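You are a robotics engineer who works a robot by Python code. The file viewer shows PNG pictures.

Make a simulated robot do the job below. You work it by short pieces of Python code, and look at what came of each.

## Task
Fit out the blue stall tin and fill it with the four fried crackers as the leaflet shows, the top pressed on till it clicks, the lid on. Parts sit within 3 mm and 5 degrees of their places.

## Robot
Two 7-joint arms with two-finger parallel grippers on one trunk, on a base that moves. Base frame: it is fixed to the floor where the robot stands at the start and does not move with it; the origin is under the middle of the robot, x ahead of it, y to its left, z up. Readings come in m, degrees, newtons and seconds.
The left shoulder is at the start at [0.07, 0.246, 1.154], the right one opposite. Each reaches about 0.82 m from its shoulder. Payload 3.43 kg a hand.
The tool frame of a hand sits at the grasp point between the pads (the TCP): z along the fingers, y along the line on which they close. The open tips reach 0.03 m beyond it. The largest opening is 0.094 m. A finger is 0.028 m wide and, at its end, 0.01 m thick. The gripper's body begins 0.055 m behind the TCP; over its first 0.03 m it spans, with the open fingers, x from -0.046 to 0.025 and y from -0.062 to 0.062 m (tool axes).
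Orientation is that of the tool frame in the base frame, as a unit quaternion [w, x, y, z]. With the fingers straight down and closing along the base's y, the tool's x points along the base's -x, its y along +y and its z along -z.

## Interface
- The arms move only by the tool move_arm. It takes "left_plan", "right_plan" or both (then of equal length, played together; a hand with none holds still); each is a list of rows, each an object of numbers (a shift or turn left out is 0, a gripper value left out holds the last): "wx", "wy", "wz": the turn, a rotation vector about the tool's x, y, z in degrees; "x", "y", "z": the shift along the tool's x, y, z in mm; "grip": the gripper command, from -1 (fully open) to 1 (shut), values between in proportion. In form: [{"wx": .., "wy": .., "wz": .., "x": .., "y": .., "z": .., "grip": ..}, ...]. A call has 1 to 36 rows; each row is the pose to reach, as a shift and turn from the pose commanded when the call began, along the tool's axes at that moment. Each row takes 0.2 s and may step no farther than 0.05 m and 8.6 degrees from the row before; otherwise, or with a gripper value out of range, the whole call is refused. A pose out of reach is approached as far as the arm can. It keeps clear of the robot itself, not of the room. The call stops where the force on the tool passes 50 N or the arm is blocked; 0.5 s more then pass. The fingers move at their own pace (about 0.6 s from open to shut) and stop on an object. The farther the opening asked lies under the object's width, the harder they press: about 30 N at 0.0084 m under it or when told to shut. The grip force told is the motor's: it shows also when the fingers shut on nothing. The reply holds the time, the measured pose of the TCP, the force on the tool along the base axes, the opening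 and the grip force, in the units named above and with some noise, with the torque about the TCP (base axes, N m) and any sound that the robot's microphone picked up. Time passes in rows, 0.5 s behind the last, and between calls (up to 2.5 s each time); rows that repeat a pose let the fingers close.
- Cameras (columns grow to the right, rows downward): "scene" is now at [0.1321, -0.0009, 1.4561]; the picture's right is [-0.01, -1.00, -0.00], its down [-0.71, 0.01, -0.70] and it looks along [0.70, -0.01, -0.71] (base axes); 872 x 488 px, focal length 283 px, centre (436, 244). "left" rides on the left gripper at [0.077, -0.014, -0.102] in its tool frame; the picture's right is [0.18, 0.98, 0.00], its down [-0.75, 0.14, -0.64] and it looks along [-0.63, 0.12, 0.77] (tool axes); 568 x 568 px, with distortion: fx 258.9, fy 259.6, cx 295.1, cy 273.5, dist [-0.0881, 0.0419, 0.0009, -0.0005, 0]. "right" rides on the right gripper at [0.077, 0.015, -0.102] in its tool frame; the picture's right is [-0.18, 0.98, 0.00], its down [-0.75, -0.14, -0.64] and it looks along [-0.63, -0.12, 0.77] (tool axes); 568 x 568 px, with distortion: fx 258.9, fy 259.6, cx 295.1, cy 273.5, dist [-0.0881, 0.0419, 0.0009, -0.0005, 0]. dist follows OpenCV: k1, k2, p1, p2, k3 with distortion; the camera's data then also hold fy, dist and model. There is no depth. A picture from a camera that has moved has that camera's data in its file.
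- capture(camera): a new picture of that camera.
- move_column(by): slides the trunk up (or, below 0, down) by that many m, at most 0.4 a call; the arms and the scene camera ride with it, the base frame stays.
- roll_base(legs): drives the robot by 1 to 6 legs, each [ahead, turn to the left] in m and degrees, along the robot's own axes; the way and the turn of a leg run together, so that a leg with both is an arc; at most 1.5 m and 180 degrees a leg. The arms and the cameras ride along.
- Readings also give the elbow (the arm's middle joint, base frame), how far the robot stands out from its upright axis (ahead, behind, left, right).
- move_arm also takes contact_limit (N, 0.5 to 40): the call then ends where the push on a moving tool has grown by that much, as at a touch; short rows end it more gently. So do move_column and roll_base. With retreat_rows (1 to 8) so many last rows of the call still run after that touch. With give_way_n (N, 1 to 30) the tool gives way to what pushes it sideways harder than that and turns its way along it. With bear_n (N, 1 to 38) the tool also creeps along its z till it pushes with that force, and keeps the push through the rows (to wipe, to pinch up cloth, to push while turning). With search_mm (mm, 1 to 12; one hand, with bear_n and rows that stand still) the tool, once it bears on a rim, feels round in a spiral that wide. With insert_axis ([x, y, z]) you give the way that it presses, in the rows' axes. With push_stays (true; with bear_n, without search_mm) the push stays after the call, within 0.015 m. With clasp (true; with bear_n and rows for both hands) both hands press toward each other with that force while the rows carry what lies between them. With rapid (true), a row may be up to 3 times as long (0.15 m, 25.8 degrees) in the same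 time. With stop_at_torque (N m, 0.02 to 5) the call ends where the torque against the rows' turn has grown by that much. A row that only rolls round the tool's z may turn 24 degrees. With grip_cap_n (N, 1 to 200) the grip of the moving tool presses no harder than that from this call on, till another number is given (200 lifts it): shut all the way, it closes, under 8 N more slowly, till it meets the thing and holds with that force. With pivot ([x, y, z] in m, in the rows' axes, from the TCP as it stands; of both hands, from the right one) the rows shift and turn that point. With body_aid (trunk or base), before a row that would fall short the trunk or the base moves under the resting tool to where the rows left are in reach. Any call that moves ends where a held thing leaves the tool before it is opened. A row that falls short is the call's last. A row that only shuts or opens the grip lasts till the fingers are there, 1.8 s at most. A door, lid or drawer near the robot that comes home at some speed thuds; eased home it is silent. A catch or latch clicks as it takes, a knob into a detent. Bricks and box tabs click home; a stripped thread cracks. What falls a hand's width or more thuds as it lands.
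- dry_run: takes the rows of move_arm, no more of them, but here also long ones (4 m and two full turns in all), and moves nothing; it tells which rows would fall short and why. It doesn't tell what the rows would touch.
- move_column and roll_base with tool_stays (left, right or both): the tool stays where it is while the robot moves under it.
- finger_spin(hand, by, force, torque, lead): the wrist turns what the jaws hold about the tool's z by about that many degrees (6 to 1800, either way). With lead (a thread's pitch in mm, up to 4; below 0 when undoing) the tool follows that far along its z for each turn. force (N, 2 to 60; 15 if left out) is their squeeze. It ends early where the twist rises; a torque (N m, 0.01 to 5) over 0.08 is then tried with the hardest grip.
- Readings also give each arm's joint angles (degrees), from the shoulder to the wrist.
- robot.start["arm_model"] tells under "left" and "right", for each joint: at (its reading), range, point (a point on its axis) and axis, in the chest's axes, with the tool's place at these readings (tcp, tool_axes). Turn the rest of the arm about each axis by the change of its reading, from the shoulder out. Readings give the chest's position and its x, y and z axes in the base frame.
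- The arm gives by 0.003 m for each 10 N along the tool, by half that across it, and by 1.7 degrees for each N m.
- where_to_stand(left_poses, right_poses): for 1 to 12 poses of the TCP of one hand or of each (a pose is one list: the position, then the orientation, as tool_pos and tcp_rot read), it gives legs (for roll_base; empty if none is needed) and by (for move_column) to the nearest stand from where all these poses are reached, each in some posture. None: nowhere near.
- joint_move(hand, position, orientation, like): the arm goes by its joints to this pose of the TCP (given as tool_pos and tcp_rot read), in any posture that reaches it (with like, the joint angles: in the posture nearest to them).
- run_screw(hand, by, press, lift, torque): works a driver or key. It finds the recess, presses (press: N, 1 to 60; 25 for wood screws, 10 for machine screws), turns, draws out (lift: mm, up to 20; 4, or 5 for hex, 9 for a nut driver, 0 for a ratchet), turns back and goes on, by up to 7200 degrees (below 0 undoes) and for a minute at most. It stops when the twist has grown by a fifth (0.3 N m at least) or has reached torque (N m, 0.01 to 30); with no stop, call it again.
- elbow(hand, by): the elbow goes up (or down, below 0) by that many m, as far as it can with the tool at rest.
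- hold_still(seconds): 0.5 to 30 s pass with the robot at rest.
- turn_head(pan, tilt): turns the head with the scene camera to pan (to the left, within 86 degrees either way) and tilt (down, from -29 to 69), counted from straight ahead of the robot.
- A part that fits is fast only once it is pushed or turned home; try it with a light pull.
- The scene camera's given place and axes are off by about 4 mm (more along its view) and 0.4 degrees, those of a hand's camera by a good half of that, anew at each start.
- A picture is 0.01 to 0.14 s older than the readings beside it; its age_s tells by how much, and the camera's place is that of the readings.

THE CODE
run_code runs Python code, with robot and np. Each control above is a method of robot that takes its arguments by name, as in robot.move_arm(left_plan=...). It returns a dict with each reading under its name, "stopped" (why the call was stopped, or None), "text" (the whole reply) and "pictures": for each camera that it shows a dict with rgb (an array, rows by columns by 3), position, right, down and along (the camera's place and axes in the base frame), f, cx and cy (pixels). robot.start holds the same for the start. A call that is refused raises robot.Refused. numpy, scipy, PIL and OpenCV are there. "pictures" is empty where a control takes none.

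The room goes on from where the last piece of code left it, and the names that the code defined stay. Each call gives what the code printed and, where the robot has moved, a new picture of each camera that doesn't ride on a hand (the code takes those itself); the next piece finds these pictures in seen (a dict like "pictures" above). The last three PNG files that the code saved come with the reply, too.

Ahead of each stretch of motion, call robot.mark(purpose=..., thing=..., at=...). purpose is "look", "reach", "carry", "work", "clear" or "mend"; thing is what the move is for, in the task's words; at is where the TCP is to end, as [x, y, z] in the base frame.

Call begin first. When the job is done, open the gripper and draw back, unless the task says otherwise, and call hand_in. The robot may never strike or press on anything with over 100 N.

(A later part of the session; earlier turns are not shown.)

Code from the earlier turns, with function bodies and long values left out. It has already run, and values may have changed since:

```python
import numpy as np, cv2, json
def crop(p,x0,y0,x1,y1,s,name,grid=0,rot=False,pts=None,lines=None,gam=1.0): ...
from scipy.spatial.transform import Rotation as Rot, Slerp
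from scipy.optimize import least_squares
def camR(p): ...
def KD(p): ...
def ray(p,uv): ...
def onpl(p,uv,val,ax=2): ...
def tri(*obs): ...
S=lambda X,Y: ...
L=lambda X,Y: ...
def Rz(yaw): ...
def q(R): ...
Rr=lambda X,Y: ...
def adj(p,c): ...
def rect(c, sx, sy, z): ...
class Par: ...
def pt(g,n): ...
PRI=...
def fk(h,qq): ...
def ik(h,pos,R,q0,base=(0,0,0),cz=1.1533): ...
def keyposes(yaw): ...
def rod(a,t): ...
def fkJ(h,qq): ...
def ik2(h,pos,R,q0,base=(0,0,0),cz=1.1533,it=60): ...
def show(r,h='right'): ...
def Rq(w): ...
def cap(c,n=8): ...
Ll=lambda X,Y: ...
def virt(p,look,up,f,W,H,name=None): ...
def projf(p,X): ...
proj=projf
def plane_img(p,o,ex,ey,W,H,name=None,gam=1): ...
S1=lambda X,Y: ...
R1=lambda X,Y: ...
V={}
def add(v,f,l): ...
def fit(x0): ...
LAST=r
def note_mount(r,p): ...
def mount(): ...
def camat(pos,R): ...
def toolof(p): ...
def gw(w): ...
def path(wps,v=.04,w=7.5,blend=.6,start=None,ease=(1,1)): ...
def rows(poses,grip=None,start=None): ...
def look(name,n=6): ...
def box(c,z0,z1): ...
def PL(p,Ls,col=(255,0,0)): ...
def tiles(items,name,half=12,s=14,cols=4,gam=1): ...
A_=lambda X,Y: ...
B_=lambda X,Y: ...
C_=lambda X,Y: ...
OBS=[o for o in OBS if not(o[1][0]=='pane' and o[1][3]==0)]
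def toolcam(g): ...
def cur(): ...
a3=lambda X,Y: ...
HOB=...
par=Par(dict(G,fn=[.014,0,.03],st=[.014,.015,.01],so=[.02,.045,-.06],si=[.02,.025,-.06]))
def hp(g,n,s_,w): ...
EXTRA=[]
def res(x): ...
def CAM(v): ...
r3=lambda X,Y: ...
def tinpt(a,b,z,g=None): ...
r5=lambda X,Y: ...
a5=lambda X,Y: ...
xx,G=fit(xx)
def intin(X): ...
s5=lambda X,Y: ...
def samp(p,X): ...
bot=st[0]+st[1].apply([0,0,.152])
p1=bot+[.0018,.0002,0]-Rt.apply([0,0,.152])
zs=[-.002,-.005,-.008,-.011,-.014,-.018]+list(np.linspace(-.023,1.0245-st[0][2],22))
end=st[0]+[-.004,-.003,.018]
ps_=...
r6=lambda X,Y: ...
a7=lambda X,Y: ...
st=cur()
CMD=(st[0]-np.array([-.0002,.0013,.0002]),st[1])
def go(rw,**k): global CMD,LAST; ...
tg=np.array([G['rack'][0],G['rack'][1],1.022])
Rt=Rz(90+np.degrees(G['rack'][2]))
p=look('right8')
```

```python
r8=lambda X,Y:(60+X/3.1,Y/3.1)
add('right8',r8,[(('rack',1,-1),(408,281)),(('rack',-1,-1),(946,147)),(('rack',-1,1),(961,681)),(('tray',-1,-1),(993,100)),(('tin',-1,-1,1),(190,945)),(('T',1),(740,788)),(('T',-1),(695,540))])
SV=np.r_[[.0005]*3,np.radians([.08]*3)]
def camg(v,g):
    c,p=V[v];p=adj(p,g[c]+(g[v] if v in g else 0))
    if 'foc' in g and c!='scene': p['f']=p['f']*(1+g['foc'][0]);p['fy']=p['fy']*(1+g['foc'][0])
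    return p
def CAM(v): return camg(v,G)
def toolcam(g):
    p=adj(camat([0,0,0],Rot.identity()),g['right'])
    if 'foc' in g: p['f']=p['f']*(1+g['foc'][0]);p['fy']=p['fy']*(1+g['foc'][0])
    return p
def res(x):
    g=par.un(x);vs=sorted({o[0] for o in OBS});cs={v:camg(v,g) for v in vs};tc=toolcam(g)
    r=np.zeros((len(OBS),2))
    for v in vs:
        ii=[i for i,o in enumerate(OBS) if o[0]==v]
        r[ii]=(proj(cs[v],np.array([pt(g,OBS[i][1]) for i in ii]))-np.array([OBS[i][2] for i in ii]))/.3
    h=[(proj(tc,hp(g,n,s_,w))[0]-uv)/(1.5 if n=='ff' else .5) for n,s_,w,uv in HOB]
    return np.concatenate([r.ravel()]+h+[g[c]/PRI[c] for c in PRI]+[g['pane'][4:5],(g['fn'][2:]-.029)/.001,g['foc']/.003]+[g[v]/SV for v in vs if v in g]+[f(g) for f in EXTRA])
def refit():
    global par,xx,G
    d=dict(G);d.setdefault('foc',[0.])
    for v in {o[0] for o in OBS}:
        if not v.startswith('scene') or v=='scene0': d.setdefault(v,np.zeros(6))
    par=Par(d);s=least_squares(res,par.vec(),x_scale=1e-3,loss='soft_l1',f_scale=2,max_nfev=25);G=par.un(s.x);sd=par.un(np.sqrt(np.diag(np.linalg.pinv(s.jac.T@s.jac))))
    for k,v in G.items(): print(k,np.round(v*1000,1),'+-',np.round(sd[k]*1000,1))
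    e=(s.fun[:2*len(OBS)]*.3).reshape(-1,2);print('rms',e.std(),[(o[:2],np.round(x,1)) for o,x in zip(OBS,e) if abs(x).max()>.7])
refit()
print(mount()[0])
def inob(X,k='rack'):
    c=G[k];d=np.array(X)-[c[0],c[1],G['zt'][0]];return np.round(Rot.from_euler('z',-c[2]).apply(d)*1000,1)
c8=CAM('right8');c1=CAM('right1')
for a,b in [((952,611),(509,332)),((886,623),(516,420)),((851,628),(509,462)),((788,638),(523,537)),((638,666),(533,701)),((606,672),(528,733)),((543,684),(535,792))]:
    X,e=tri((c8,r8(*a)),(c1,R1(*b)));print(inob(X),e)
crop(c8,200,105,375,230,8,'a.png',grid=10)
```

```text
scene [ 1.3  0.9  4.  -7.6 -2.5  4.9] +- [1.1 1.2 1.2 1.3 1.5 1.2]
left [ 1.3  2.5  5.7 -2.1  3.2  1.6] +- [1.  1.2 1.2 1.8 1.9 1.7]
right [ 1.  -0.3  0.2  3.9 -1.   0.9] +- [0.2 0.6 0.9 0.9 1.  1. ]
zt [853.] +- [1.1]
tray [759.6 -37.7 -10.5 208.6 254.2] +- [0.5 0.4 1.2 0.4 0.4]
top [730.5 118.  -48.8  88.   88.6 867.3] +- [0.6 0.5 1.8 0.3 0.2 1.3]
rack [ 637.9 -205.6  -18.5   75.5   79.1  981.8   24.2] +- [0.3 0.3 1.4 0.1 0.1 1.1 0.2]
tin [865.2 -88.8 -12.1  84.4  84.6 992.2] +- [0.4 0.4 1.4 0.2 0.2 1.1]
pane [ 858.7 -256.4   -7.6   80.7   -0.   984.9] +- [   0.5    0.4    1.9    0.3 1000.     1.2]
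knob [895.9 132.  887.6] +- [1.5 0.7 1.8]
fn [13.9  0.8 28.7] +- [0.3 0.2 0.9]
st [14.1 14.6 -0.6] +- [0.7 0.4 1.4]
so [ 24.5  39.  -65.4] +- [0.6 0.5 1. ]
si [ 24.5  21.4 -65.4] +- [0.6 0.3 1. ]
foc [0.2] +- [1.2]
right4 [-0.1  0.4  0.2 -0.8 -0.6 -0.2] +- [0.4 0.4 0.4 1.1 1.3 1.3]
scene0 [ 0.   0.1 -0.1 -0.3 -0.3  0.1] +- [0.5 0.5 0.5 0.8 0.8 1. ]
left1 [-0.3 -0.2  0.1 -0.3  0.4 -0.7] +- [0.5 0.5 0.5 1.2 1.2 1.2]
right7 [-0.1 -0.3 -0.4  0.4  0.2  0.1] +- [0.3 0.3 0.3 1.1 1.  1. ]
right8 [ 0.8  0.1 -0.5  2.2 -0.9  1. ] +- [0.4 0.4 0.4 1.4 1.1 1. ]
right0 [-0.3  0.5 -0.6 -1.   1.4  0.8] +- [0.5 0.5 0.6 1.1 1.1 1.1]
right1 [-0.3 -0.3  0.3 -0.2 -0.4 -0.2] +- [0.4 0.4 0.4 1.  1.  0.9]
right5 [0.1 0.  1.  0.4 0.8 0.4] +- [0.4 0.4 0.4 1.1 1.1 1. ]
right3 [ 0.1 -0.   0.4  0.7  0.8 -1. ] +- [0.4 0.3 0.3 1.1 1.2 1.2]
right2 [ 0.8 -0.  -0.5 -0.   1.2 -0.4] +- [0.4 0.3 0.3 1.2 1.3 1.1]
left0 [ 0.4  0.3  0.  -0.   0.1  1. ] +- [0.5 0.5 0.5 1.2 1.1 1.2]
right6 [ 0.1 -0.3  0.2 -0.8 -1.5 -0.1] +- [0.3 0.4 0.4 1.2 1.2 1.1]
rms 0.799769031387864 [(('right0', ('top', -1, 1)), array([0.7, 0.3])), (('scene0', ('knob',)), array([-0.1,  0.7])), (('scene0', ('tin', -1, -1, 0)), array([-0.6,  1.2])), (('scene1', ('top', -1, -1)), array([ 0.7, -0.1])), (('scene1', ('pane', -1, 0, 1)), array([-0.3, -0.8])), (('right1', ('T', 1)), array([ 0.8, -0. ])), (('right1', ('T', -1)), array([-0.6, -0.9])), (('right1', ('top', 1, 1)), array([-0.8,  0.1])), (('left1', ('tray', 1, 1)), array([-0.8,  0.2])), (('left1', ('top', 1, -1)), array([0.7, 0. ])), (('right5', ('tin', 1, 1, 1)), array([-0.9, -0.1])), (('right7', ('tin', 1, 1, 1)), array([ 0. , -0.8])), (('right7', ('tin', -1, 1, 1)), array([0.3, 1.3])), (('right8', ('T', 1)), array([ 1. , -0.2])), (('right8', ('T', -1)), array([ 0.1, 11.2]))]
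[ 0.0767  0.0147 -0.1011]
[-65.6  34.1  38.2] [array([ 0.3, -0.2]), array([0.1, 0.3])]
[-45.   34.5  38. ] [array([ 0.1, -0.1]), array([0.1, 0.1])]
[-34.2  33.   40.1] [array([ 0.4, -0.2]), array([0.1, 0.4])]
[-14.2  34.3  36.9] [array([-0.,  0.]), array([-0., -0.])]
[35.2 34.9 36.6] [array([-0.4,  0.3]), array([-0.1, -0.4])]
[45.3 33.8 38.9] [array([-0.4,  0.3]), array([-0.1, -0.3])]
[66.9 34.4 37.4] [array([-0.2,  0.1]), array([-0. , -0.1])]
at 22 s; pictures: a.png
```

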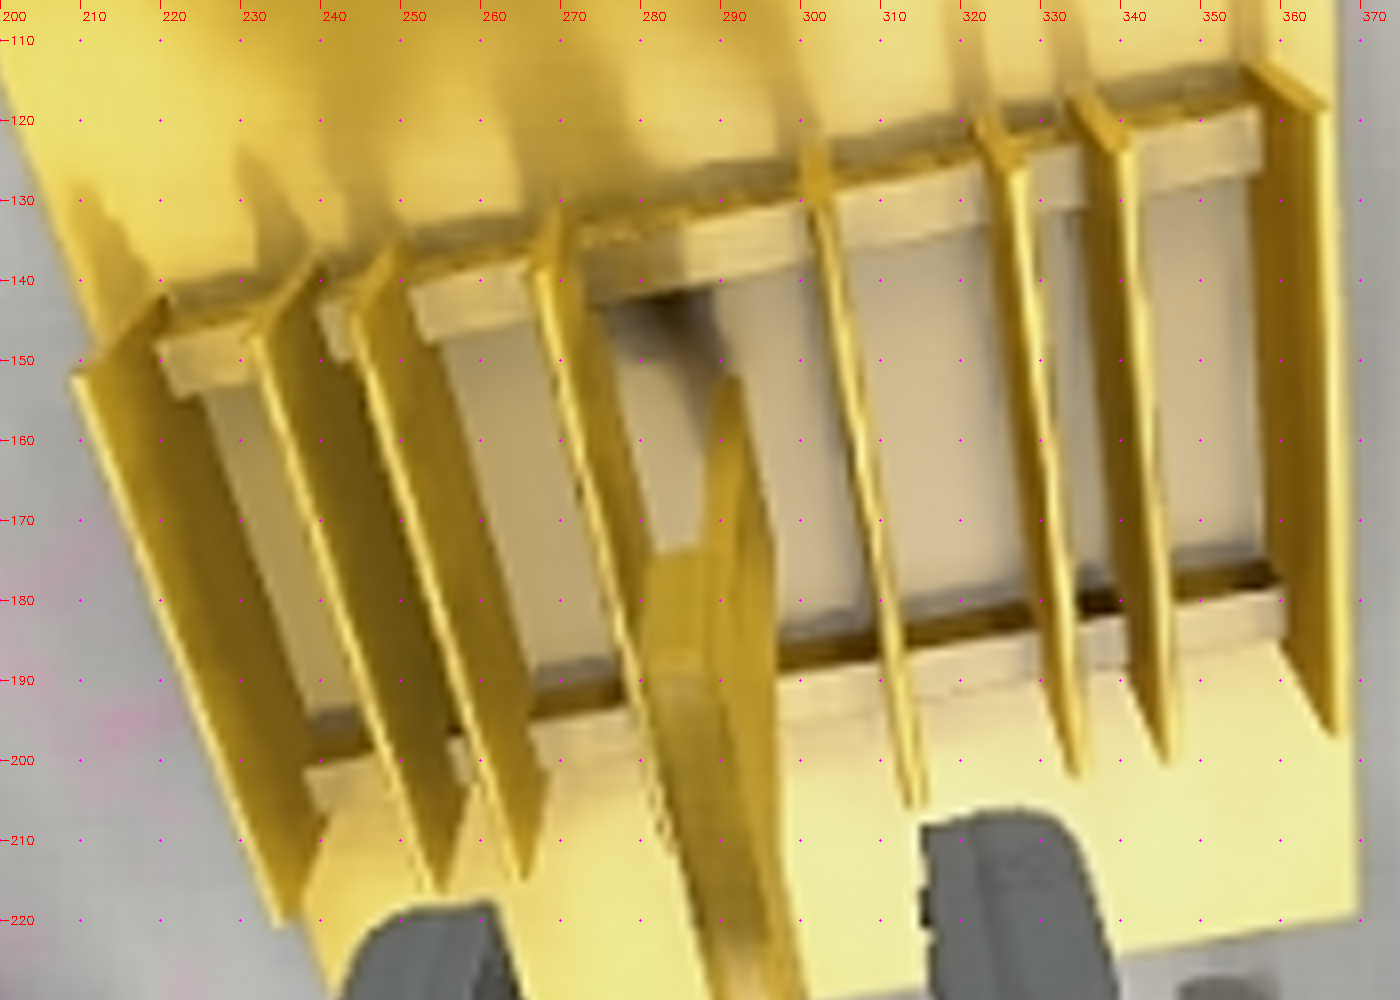

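```python
OBS=[o for o in OBS if not(o[0]=='right8' and o[1]==('T',-1))];OBS.append(('right8',('T',-1),(285,189.4)))
tg=np.array([.6379,-.2056,.991]);Rt=Rz(90+np.degrees(G['rack'][2]))
robot.mark(purpose='reach',thing='rack',at=list(tg))
st=cur();rw=rows(path([(tg,Rt)],v=.014,start=st),start=st);rw.append(dict(rw[-1],grip=1.0))
go(rw)
p=look('right9')
c=CAM('right9');crop(c,60,0,540,340,3.1,'r.png',lines=PL(c,box(G['rack'],.855,.855)[:1]))
```

```text
t 23.5 stopped None | pos [0.6369, -0.2064, 0.991] rot [0.0, -0.702, 0.713, -0.001] F [0.4, 0.7, -0.1] T [-0.01, 0.09, 0.0] w 0.0052 gf 29.6 
  q [134.4, 109.6, 56.9, 131.1, -44.2, -134.6, 10.8] elbow [0.4081, -0.434, 1.0912] chest [0.16, 0.0344, 1.1539]
   right joints allow a turn about the tool's z of [170.0, -200.0]
  off the aim by mm [0.1 0.8 1.3] deg [-0.32  0.09 -0.12]
right9 tool [ 0.6376 -0.2053  0.9905] [89.1054  0.1595 -0.112 ] mount [ 0.0754  0.014  -0.1007]
at 24 s; pictures: scene, r.png
```

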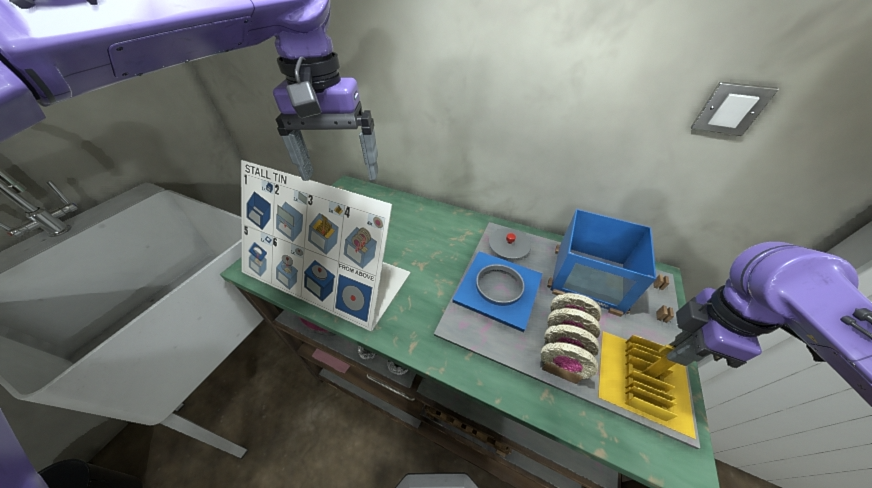

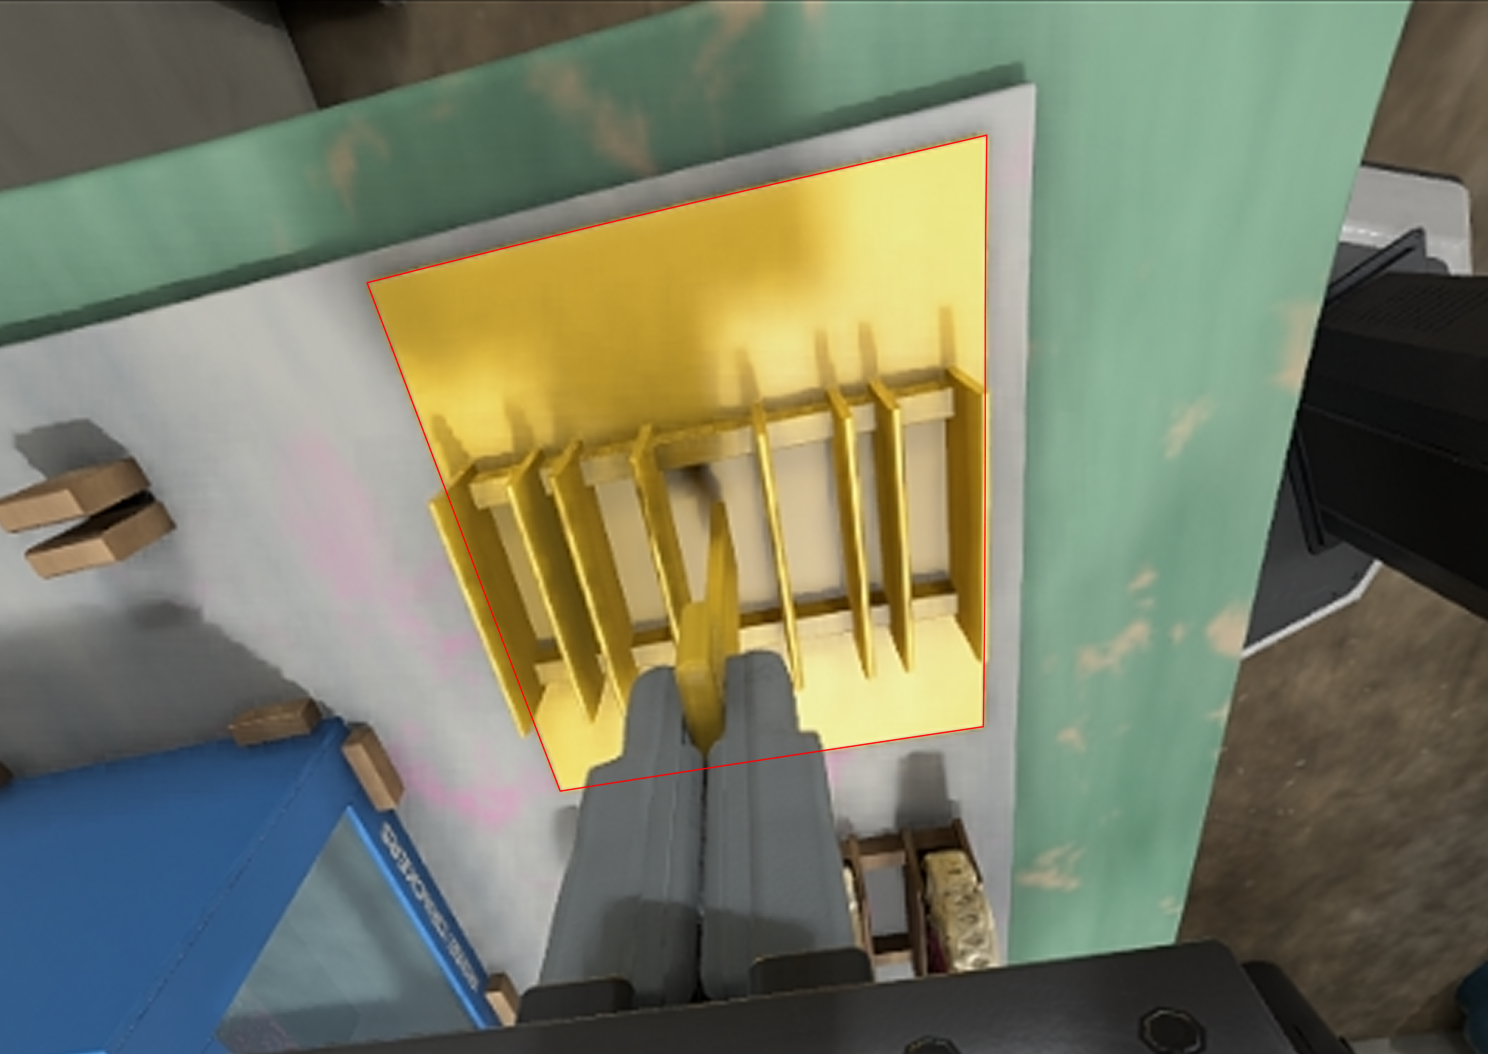

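```python
st=cur();RG=st
RK=[st[1].inv().apply(rect(G['rack'],a,b,.853)-st[0]) for a,b in[(-1,-1),(1,-1),(1,1),(-1,1),(-1,-1)]]
Rt=Rot.from_euler('z',G['tin'][2]-G['rack'][2])*st[1]
ctr=np.mean(RK[:4],0);tg=tinpt(.0034,0,1.001)-Rt.apply(ctr)
ps_=path([(st[0]+[0,0,.02],st[1],.02),([.648,-.203,1.125],Rt),([.72,-.165,1.165],Rt),([.85,-.098,1.162],Rt),(tg,Rt,.016)],start=CMD)
for p_,R_ in ps_: print(p_+R_.apply(RK[2]))
robot.mark(purpose='carry',thing='rack',at=list(tg))
go(rows(ps_,start=CMD))
look('right10');c=CAM('right10');st=cur()
crop(c,30,0,510,340,3.1,'r.png',lines=PL(c,[st[0]+st[1].apply(np.array(RK)-[0,0,.002])])+PL(c,box(G['tin'],.9922,.9922)[:1],(0,255,0)))
crop(c,170,30,390,270,5,'a.png',grid=10)
print([intin(st[0]+st[1].apply(k)) for k in RK[:4]])
```

```text
[ 0.715  -0.1278  0.859 ]
[ 0.7159 -0.1278  0.8807]
[ 0.7186 -0.1269  0.9161]
[ 0.7224 -0.1257  0.9545]
[ 0.7341 -0.1201  0.9868]
[ 0.7608 -0.1062  1.0074]
[ 0.7923 -0.0896  1.0218]
[ 0.8258 -0.0722  1.0265]
[ 0.8604 -0.0544  1.026 ]
[ 0.8948 -0.0366  1.0251]
[ 0.9227 -0.0223  1.0214]
[ 0.9365 -0.0151  1.0118]
[ 0.9433 -0.0116  1.0032]
[ 0.9451 -0.0106  1.001 ]
t 26.7 stopped None | pos [0.8678, -0.0875, 1.1378] rot [-0.001, -0.702, 0.712, -0.003] F [0.8, 0.4, -1.3] T [-0.04, 0.0, 0.01] w 0.0052 gf 29.6 
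  q [108.7, 47.6, 89.6, 58.5, -33.8, -138.6, -0.3] elbow [0.5928, -0.2479, 1.2255] chest [0.1601, 0.0344, 1.1543]
   right joints allow a turn about the tool's z of [230.0, -190.0]
  off the aim by mm [0.3 0.8 0.5] deg [-0.33 -0.09 -0.28]
right10 tool [ 0.8685 -0.0877  1.1389] [89.1914  0.4758 -0.2012] mount [ 0.0765  0.0139 -0.1025]
[array([-72.1, -78.6,   9.5]), array([ 78.9, -79.4,   9.7]), array([79.7, 78.8,  8.9]), array([-71.3,  79.5,   8.6])]
at 27 s; pictures: scene, r.png, a.png
```

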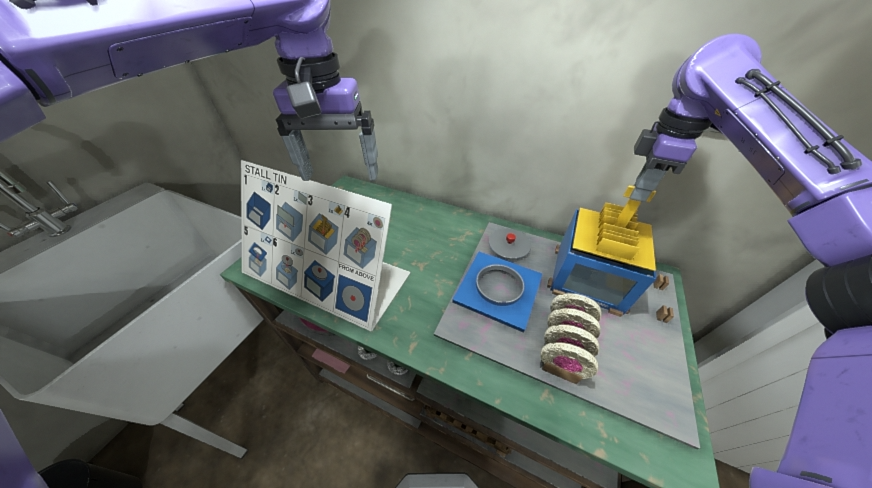

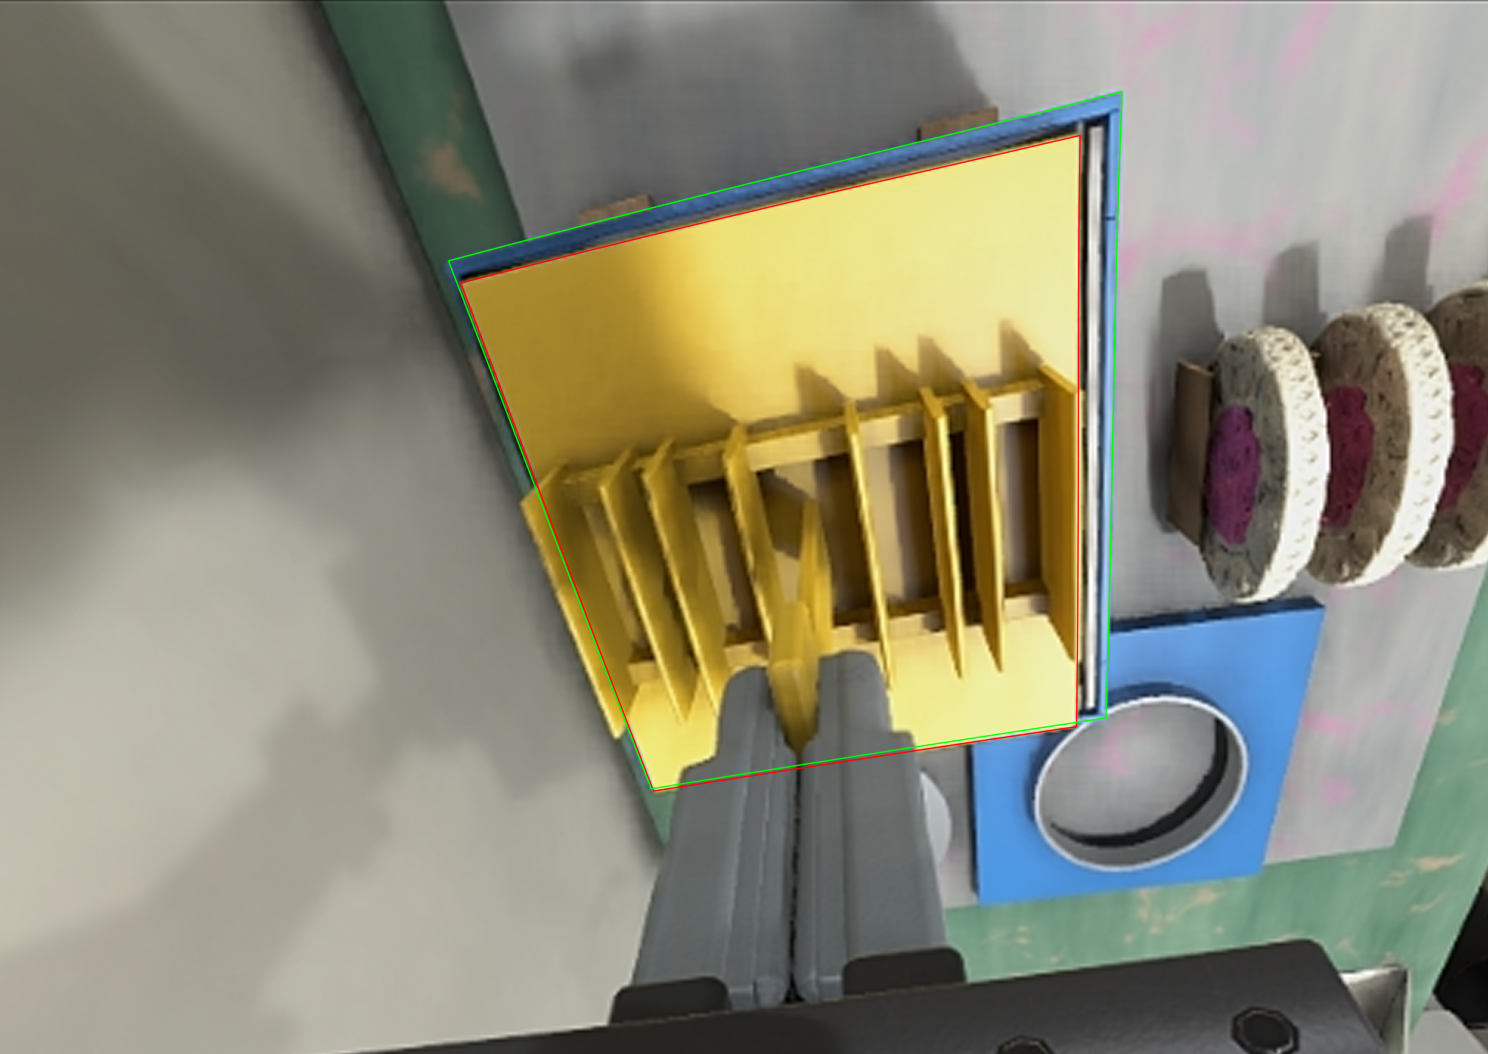

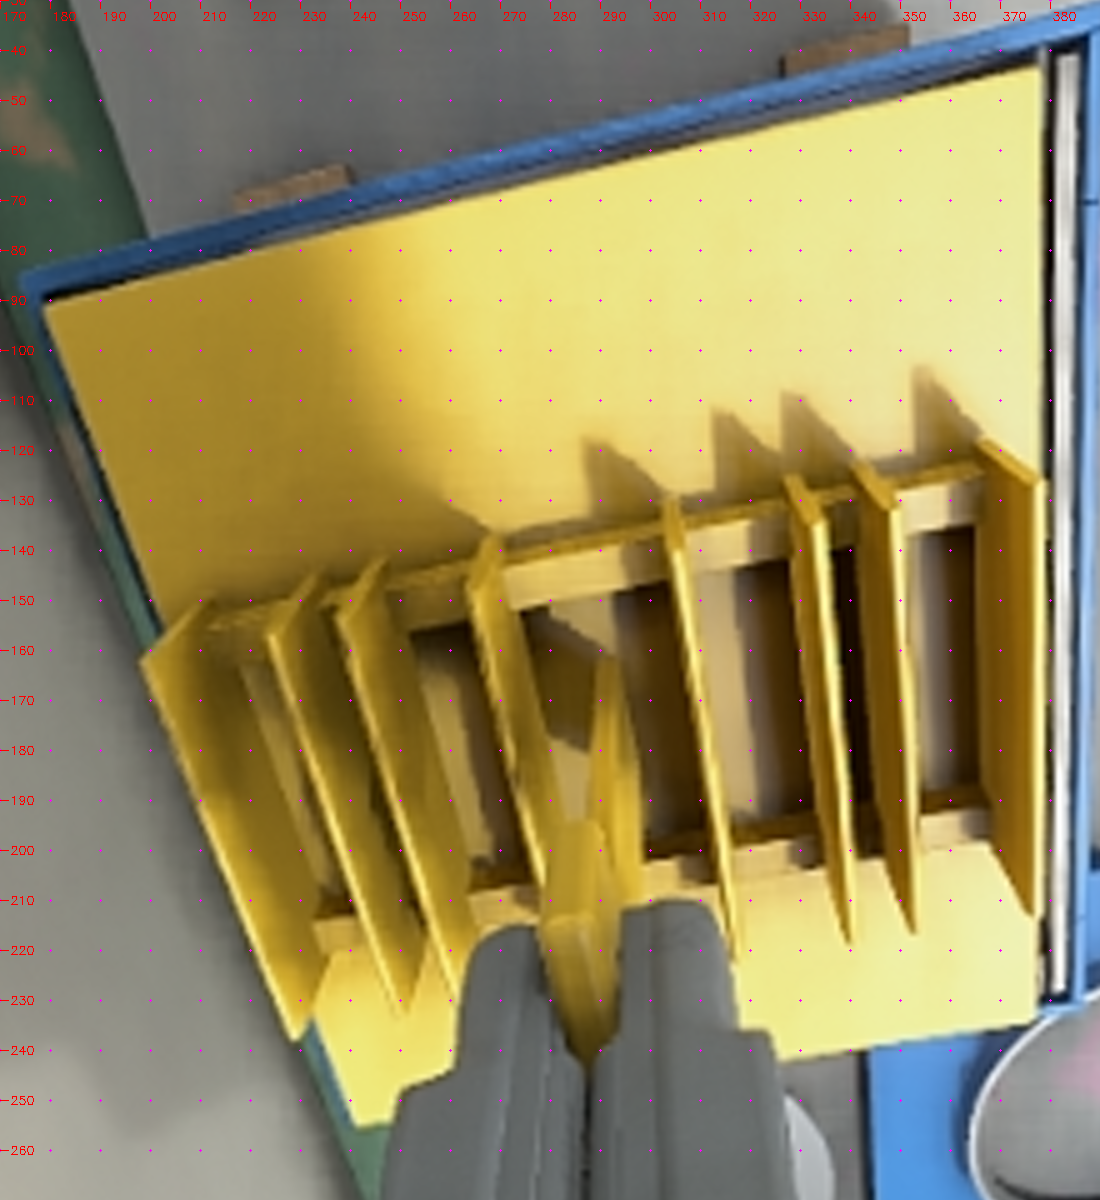

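```python
st=cur();Rt=Rot.from_euler('z',.15,degrees=True)*st[1]
zs=list(np.linspace(-.005,-.138,28))+[-.141,-.143,-.1445,-.146,-.1475,-.149]
ps_=[(st[0]+[-.0005,0,z],Rt) for z in zs]
robot.mark(purpose='carry',thing='rack',at=list(st[0]+[0,0,-.145]))
go(rows(ps_,start=st),contact_limit=3)
look('right11');c=CAM('right11');st=cur()
crop(c,30,0,510,340,3.1,'r.png',lines=PL(c,[st[0]+st[1].apply(np.array(RK)-[0,0,.002])])+PL(c,box(G['tin'],.9922,.9922)[:1],(0,255,0)))
print([intin(st[0]+st[1].apply(k)) for k in RK[:4]])
```

```text
t 33.8 stopped stopped in row 33 (right hand): the force on the tool changed by as much as was asked; the commanded pose now lies on the row's line, as far along as the tool got | pos [0.8679, -0.0884, 0.995] rot [-0.003, -0.705, 0.709, -0.004] F [-0.3, -0.6, -1.6] T [0.02, 0.0, 0.02] w 0.0052 gf 29.9 
  q [92.0, 54.4, 92.3, 69.4, -52.2, -115.7, -11.4] elbow [0.5914, -0.2761, 1.1603] chest [0.1601, 0.0344, 1.1543]
   right joints allow a turn about the tool's z of [190.0, -170.0]
   stopped in row 33 (right hand) the force on the tool changed by as much as was asked; the commanded pose now lies on the row's line, as far along as the tool got
  off the aim by mm [ 0.6 -0.7  6. ] deg [-0.18  0.07  0.1 ]
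right11 tool [ 0.8683 -0.0884  0.9956] [89.6709  0.418  -0.0661] mount [ 0.0769  0.0141 -0.1017]
[array([ -72. ,  -79.9, -133.7]), array([  79.1,  -79.3, -133.8]), array([  78.5,   78.8, -134.5]), array([ -72.5,   78.3, -134.4])]
at 34 s; pictures: scene, r.png
```

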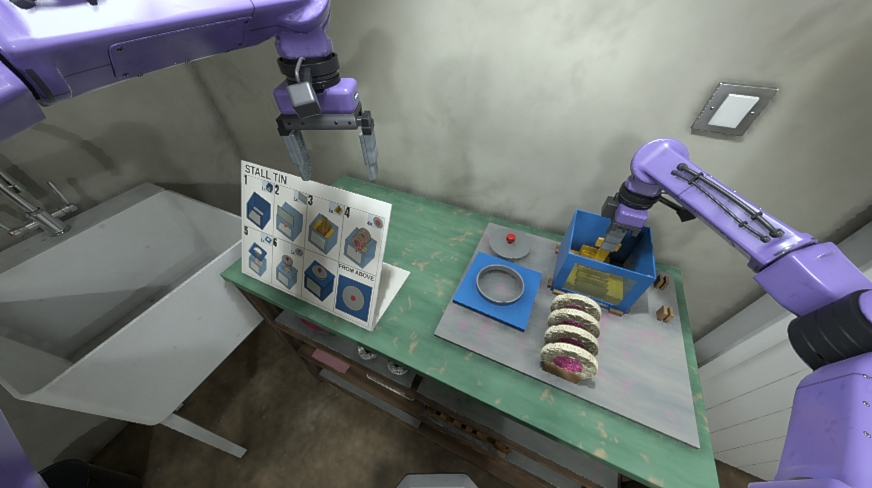

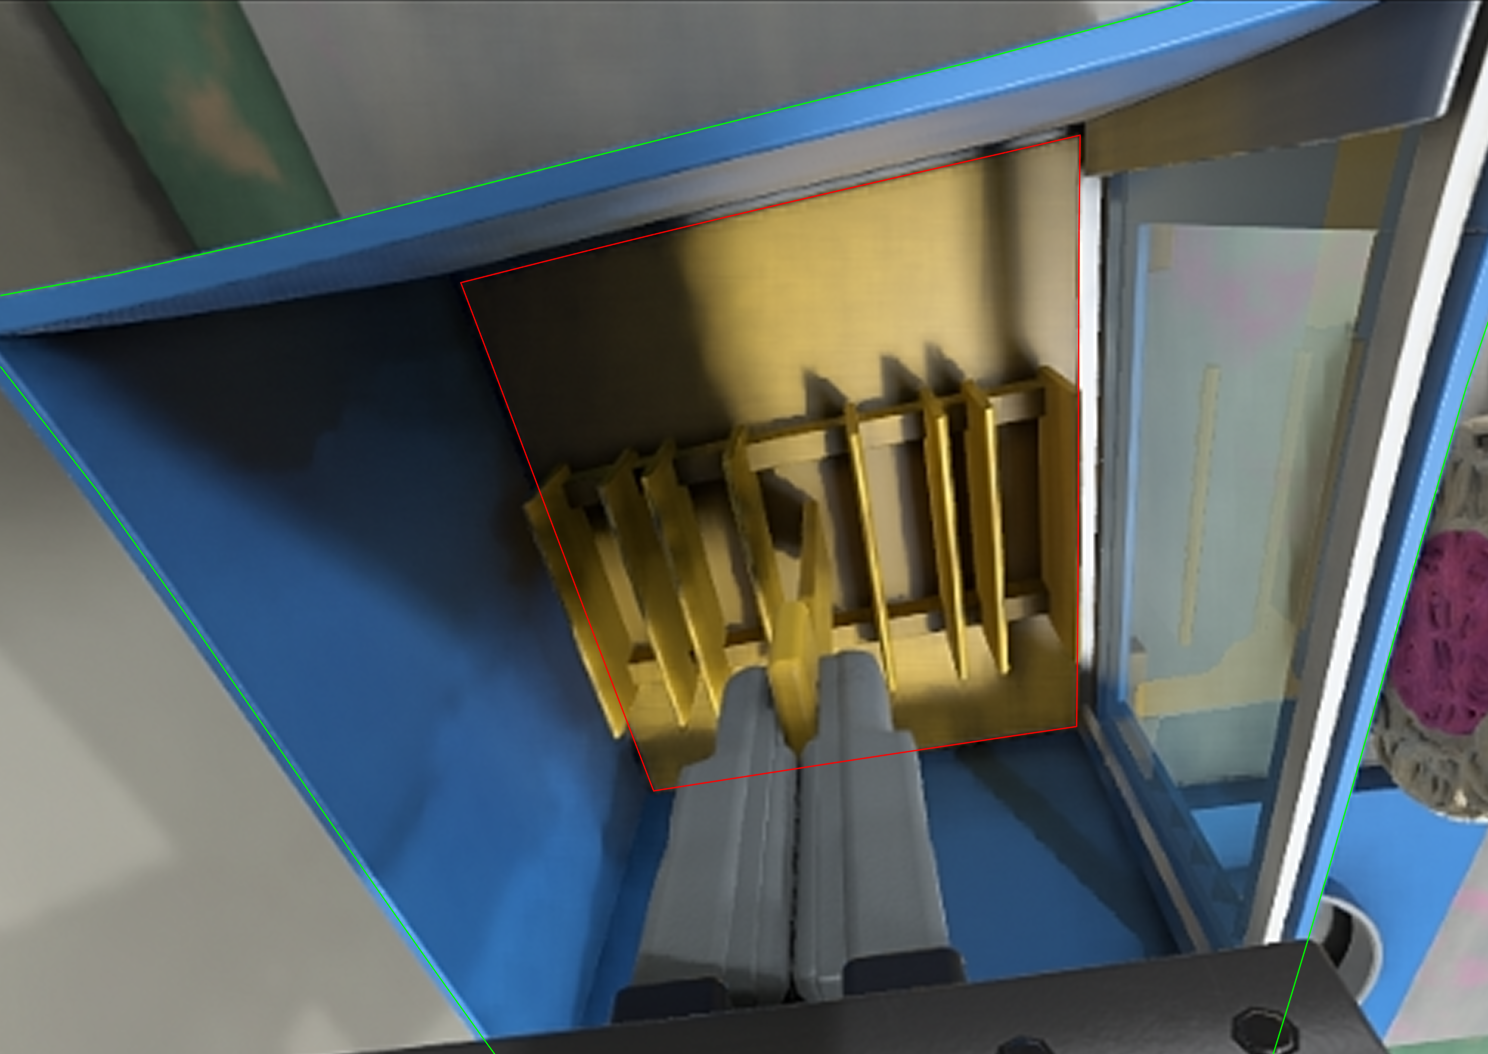

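```python
crop(CAM('right7'),350,100,568,260,6.5,'a.png',grid=10)
crop(CAM('right1'),195,105,315,260,8,'b.png',grid=10)
crop(CAM('right10'),390,70,568,210,8,'c.png',grid=10)
```

```text
at 34 s; pictures: a.png, b.png, c.png
```

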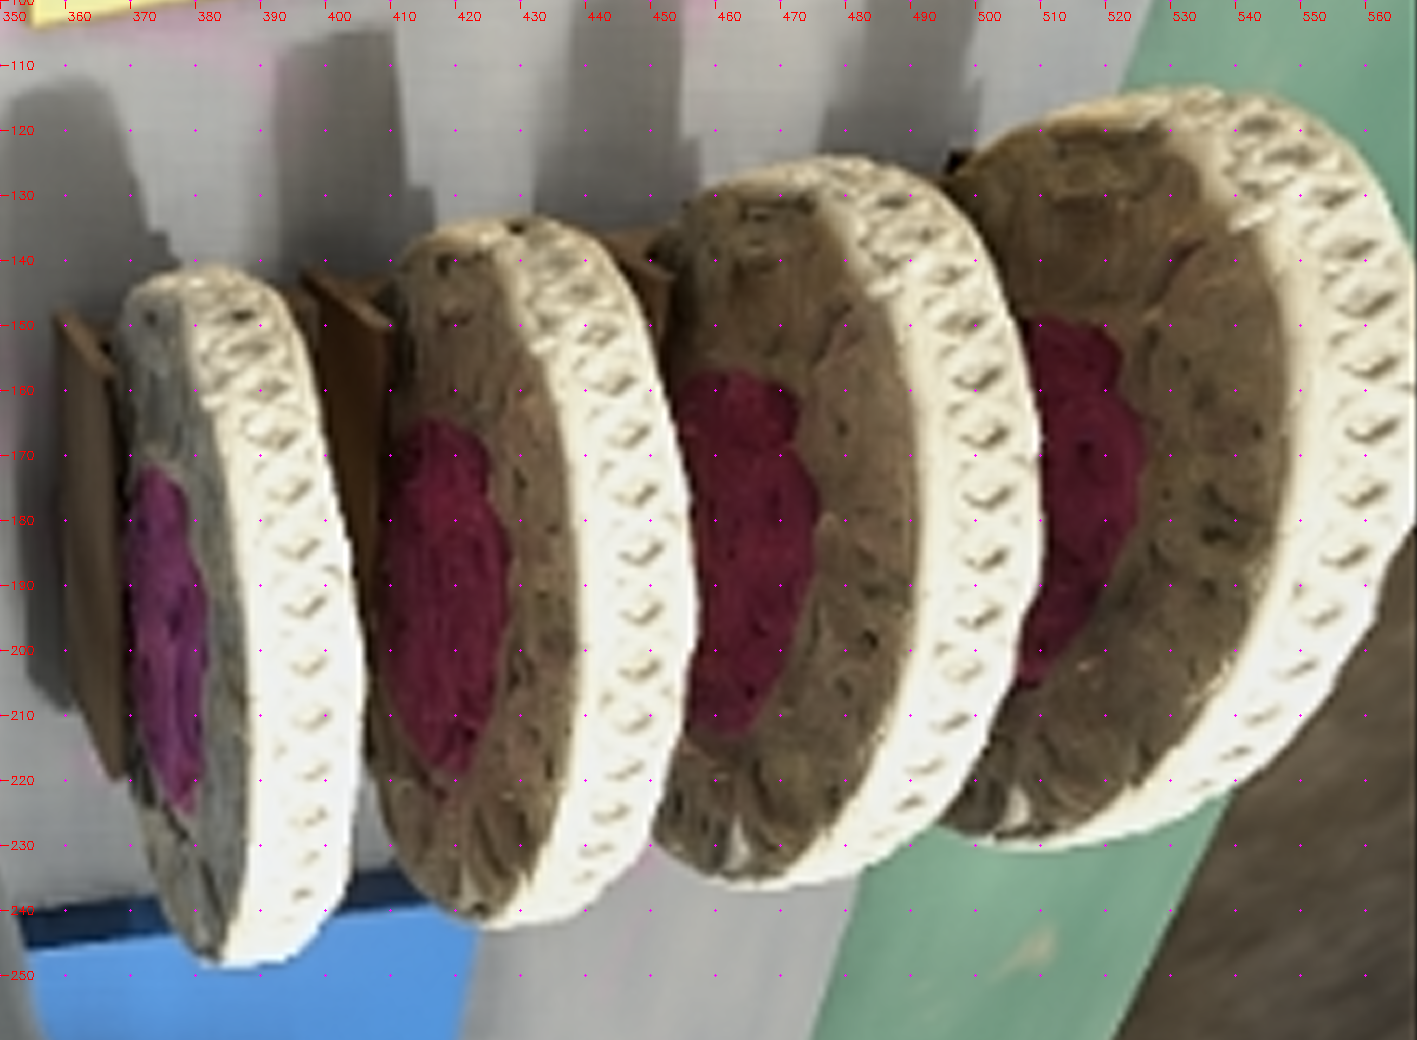

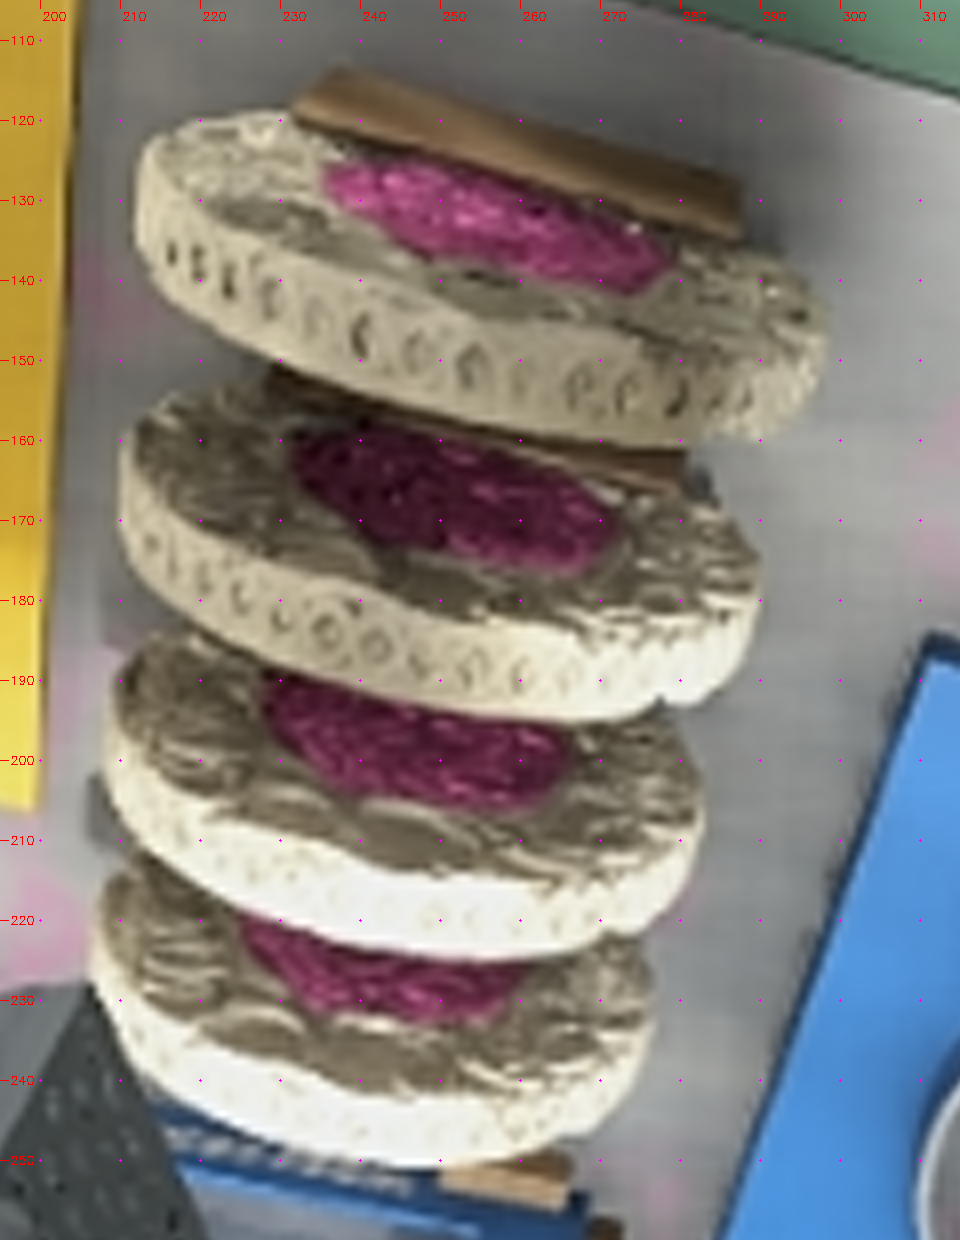

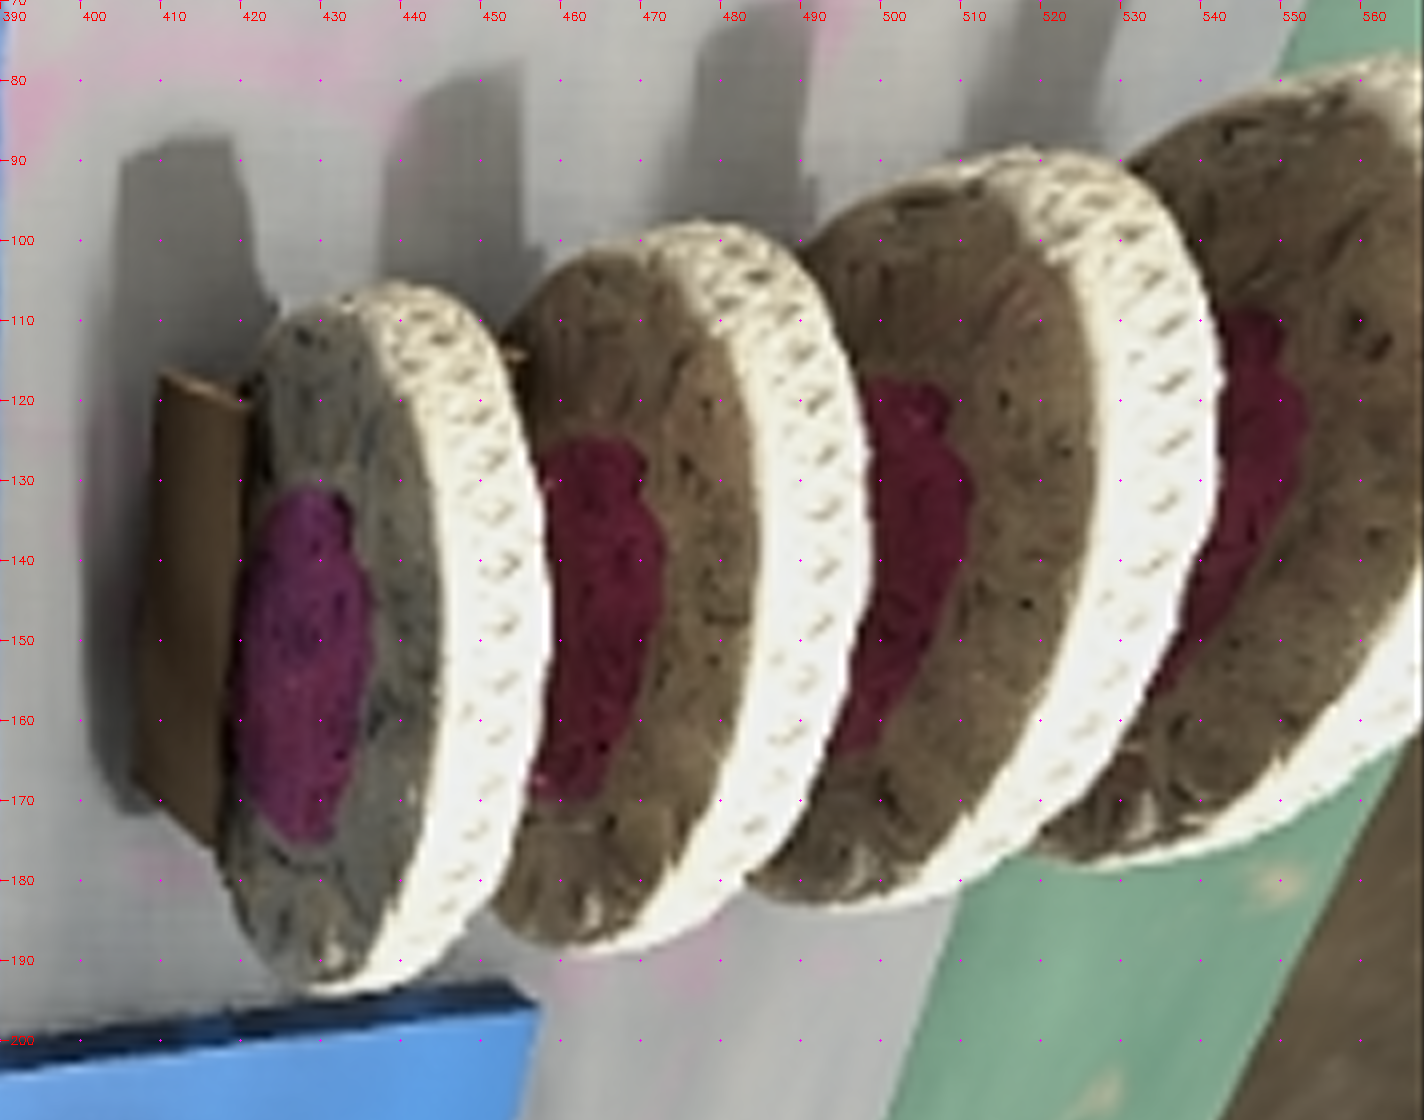

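```python
fa=lambda X,Y:(350+X/6.5,100+Y/6.5);fb=lambda X,Y:(195+X/8,105+Y/8);fc=lambda X,Y:(390+X/8,70+Y/8)
SIL=[('right7',fa,0,0,[(205,265),(130,290),(285,315),(320,420),(365,680),(352,870),(260,968),(200,955),(150,860)]),('right7',fa,0,1,[(215,420),(245,600),(248,800)]),
('right7',fa,1,0,[(510,215),(420,235),(620,275),(675,440),(697,620),(660,840),(500,929),(410,870),(370,720)]),('right7',fa,1,1,[(555,400),(582,600),(562,790)]),
('right7',fa,2,0,[(830,155),(720,178),(950,205),(1020,340),(1043,500),(1005,700),(870,868),(760,892),(680,865)]),('right7',fa,2,1,[(905,350),(920,520),(890,720)]),
('right7',fa,3,0,[(1200,88),(1050,115),(1330,140),(1380,590),(1270,750),(1040,851)]),('right7',fa,3,1,[(1275,280),(1288,480),(1230,660)]),
('right1',fb,3,0,[(240,110),(134,200),(200,325),(420,410),(620,445),(770,435),(828,340),(780,262)]),('right1',fb,2,0,[(190,390),(119,490),(200,635),(400,700),(560,722),(720,690),(760,590)]),
('right1',fb,1,0,[(104,750),(170,865),(350,945),(520,960),(670,900),(703,820)]),('right1',fb,0,0,[(92,960),(160,1090),(300,1152),(440,1166),(610,1110),(655,1000)]),
('right10',fc,0,0,[(390,282),(290,315),(490,335),(540,470),(552,620),(520,810),(460,920),(340,997),(250,920)]),('right10',fc,0,1,[(420,430),(443,620),(420,810)]),
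('right10',fc,1,0,[(700,222),(570,255),(810,290),(868,440),(850,690),(780,855),(590,955)]),('right10',fc,2,0,[(1020,148),(880,192),(1170,225),(1222,380),(1170,640),(1050,810),(850,912)]),('right10',fc,3,0,[(1380,57),(1220,110),(1100,868),(1300,820)])]
TH=np.linspace(0,2*np.pi,181)
def disc(c,R,r,t):
    return [np.array(c)+R.apply(np.c_[np.full_like(TH,s_*t/2),r*np.cos(TH),r*np.sin(TH)]) for s_ in(1,-1)]
from scipy.spatial import ConvexHull
def hulld(uv,pts):
    E=ConvexHull(uv).equations;return (np.array(pts)@E[:,:2].T+E[:,2]).max(1)
def crk(x,k): return disc([x[4*k],x[4*k+1],x[4*k+2]],Rot.from_euler('ZY',[x[18],x[4*k+3]]),x[16],x[17])
def rc(x):
    o=[]
    for v,f,k,m,pts in SIL:
        d=crk(x,k);o.append(hulld(proj(CAM(v),d[0] if m else np.vstack(d)),[f(*a) for a in pts]))
    return np.concatenate(o+[x[3:16:4]/.03])
x0=np.r_[np.ravel([[.70-.04*k,-.047,.91,0] for k in range(4)]),.049,.013,-.01]
s=least_squares(rc,x0,x_scale=1e-3);CR=s.x
print(CR[:16].reshape(4,4),CR[16:],s.fun.std())
for v,b,sc,n in[('right7',(350,100,568,260),6.5,'a.png'),('right1',(195,105,315,260),6,'b.png'),('right8',(250,235,390,330),8,'c.png')]:
    c=CAM(v);crop(c,*b,sc,n,lines=[(proj(c,l),(0,255,0)) for k in range(4) for l in crk(CR,k)])
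```

```text
[[ 0.7022 -0.052   0.9073  0.0251]
 [ 0.662  -0.0511  0.9074  0.0288]
 [ 0.6232 -0.0511  0.9072  0.0093]
 [ 0.583  -0.0503  0.9067  0.0149]] [0.0496 0.0128 0.003 ] 0.6340220671591632
at 34 s; pictures: a.png, b.png, c.png
```

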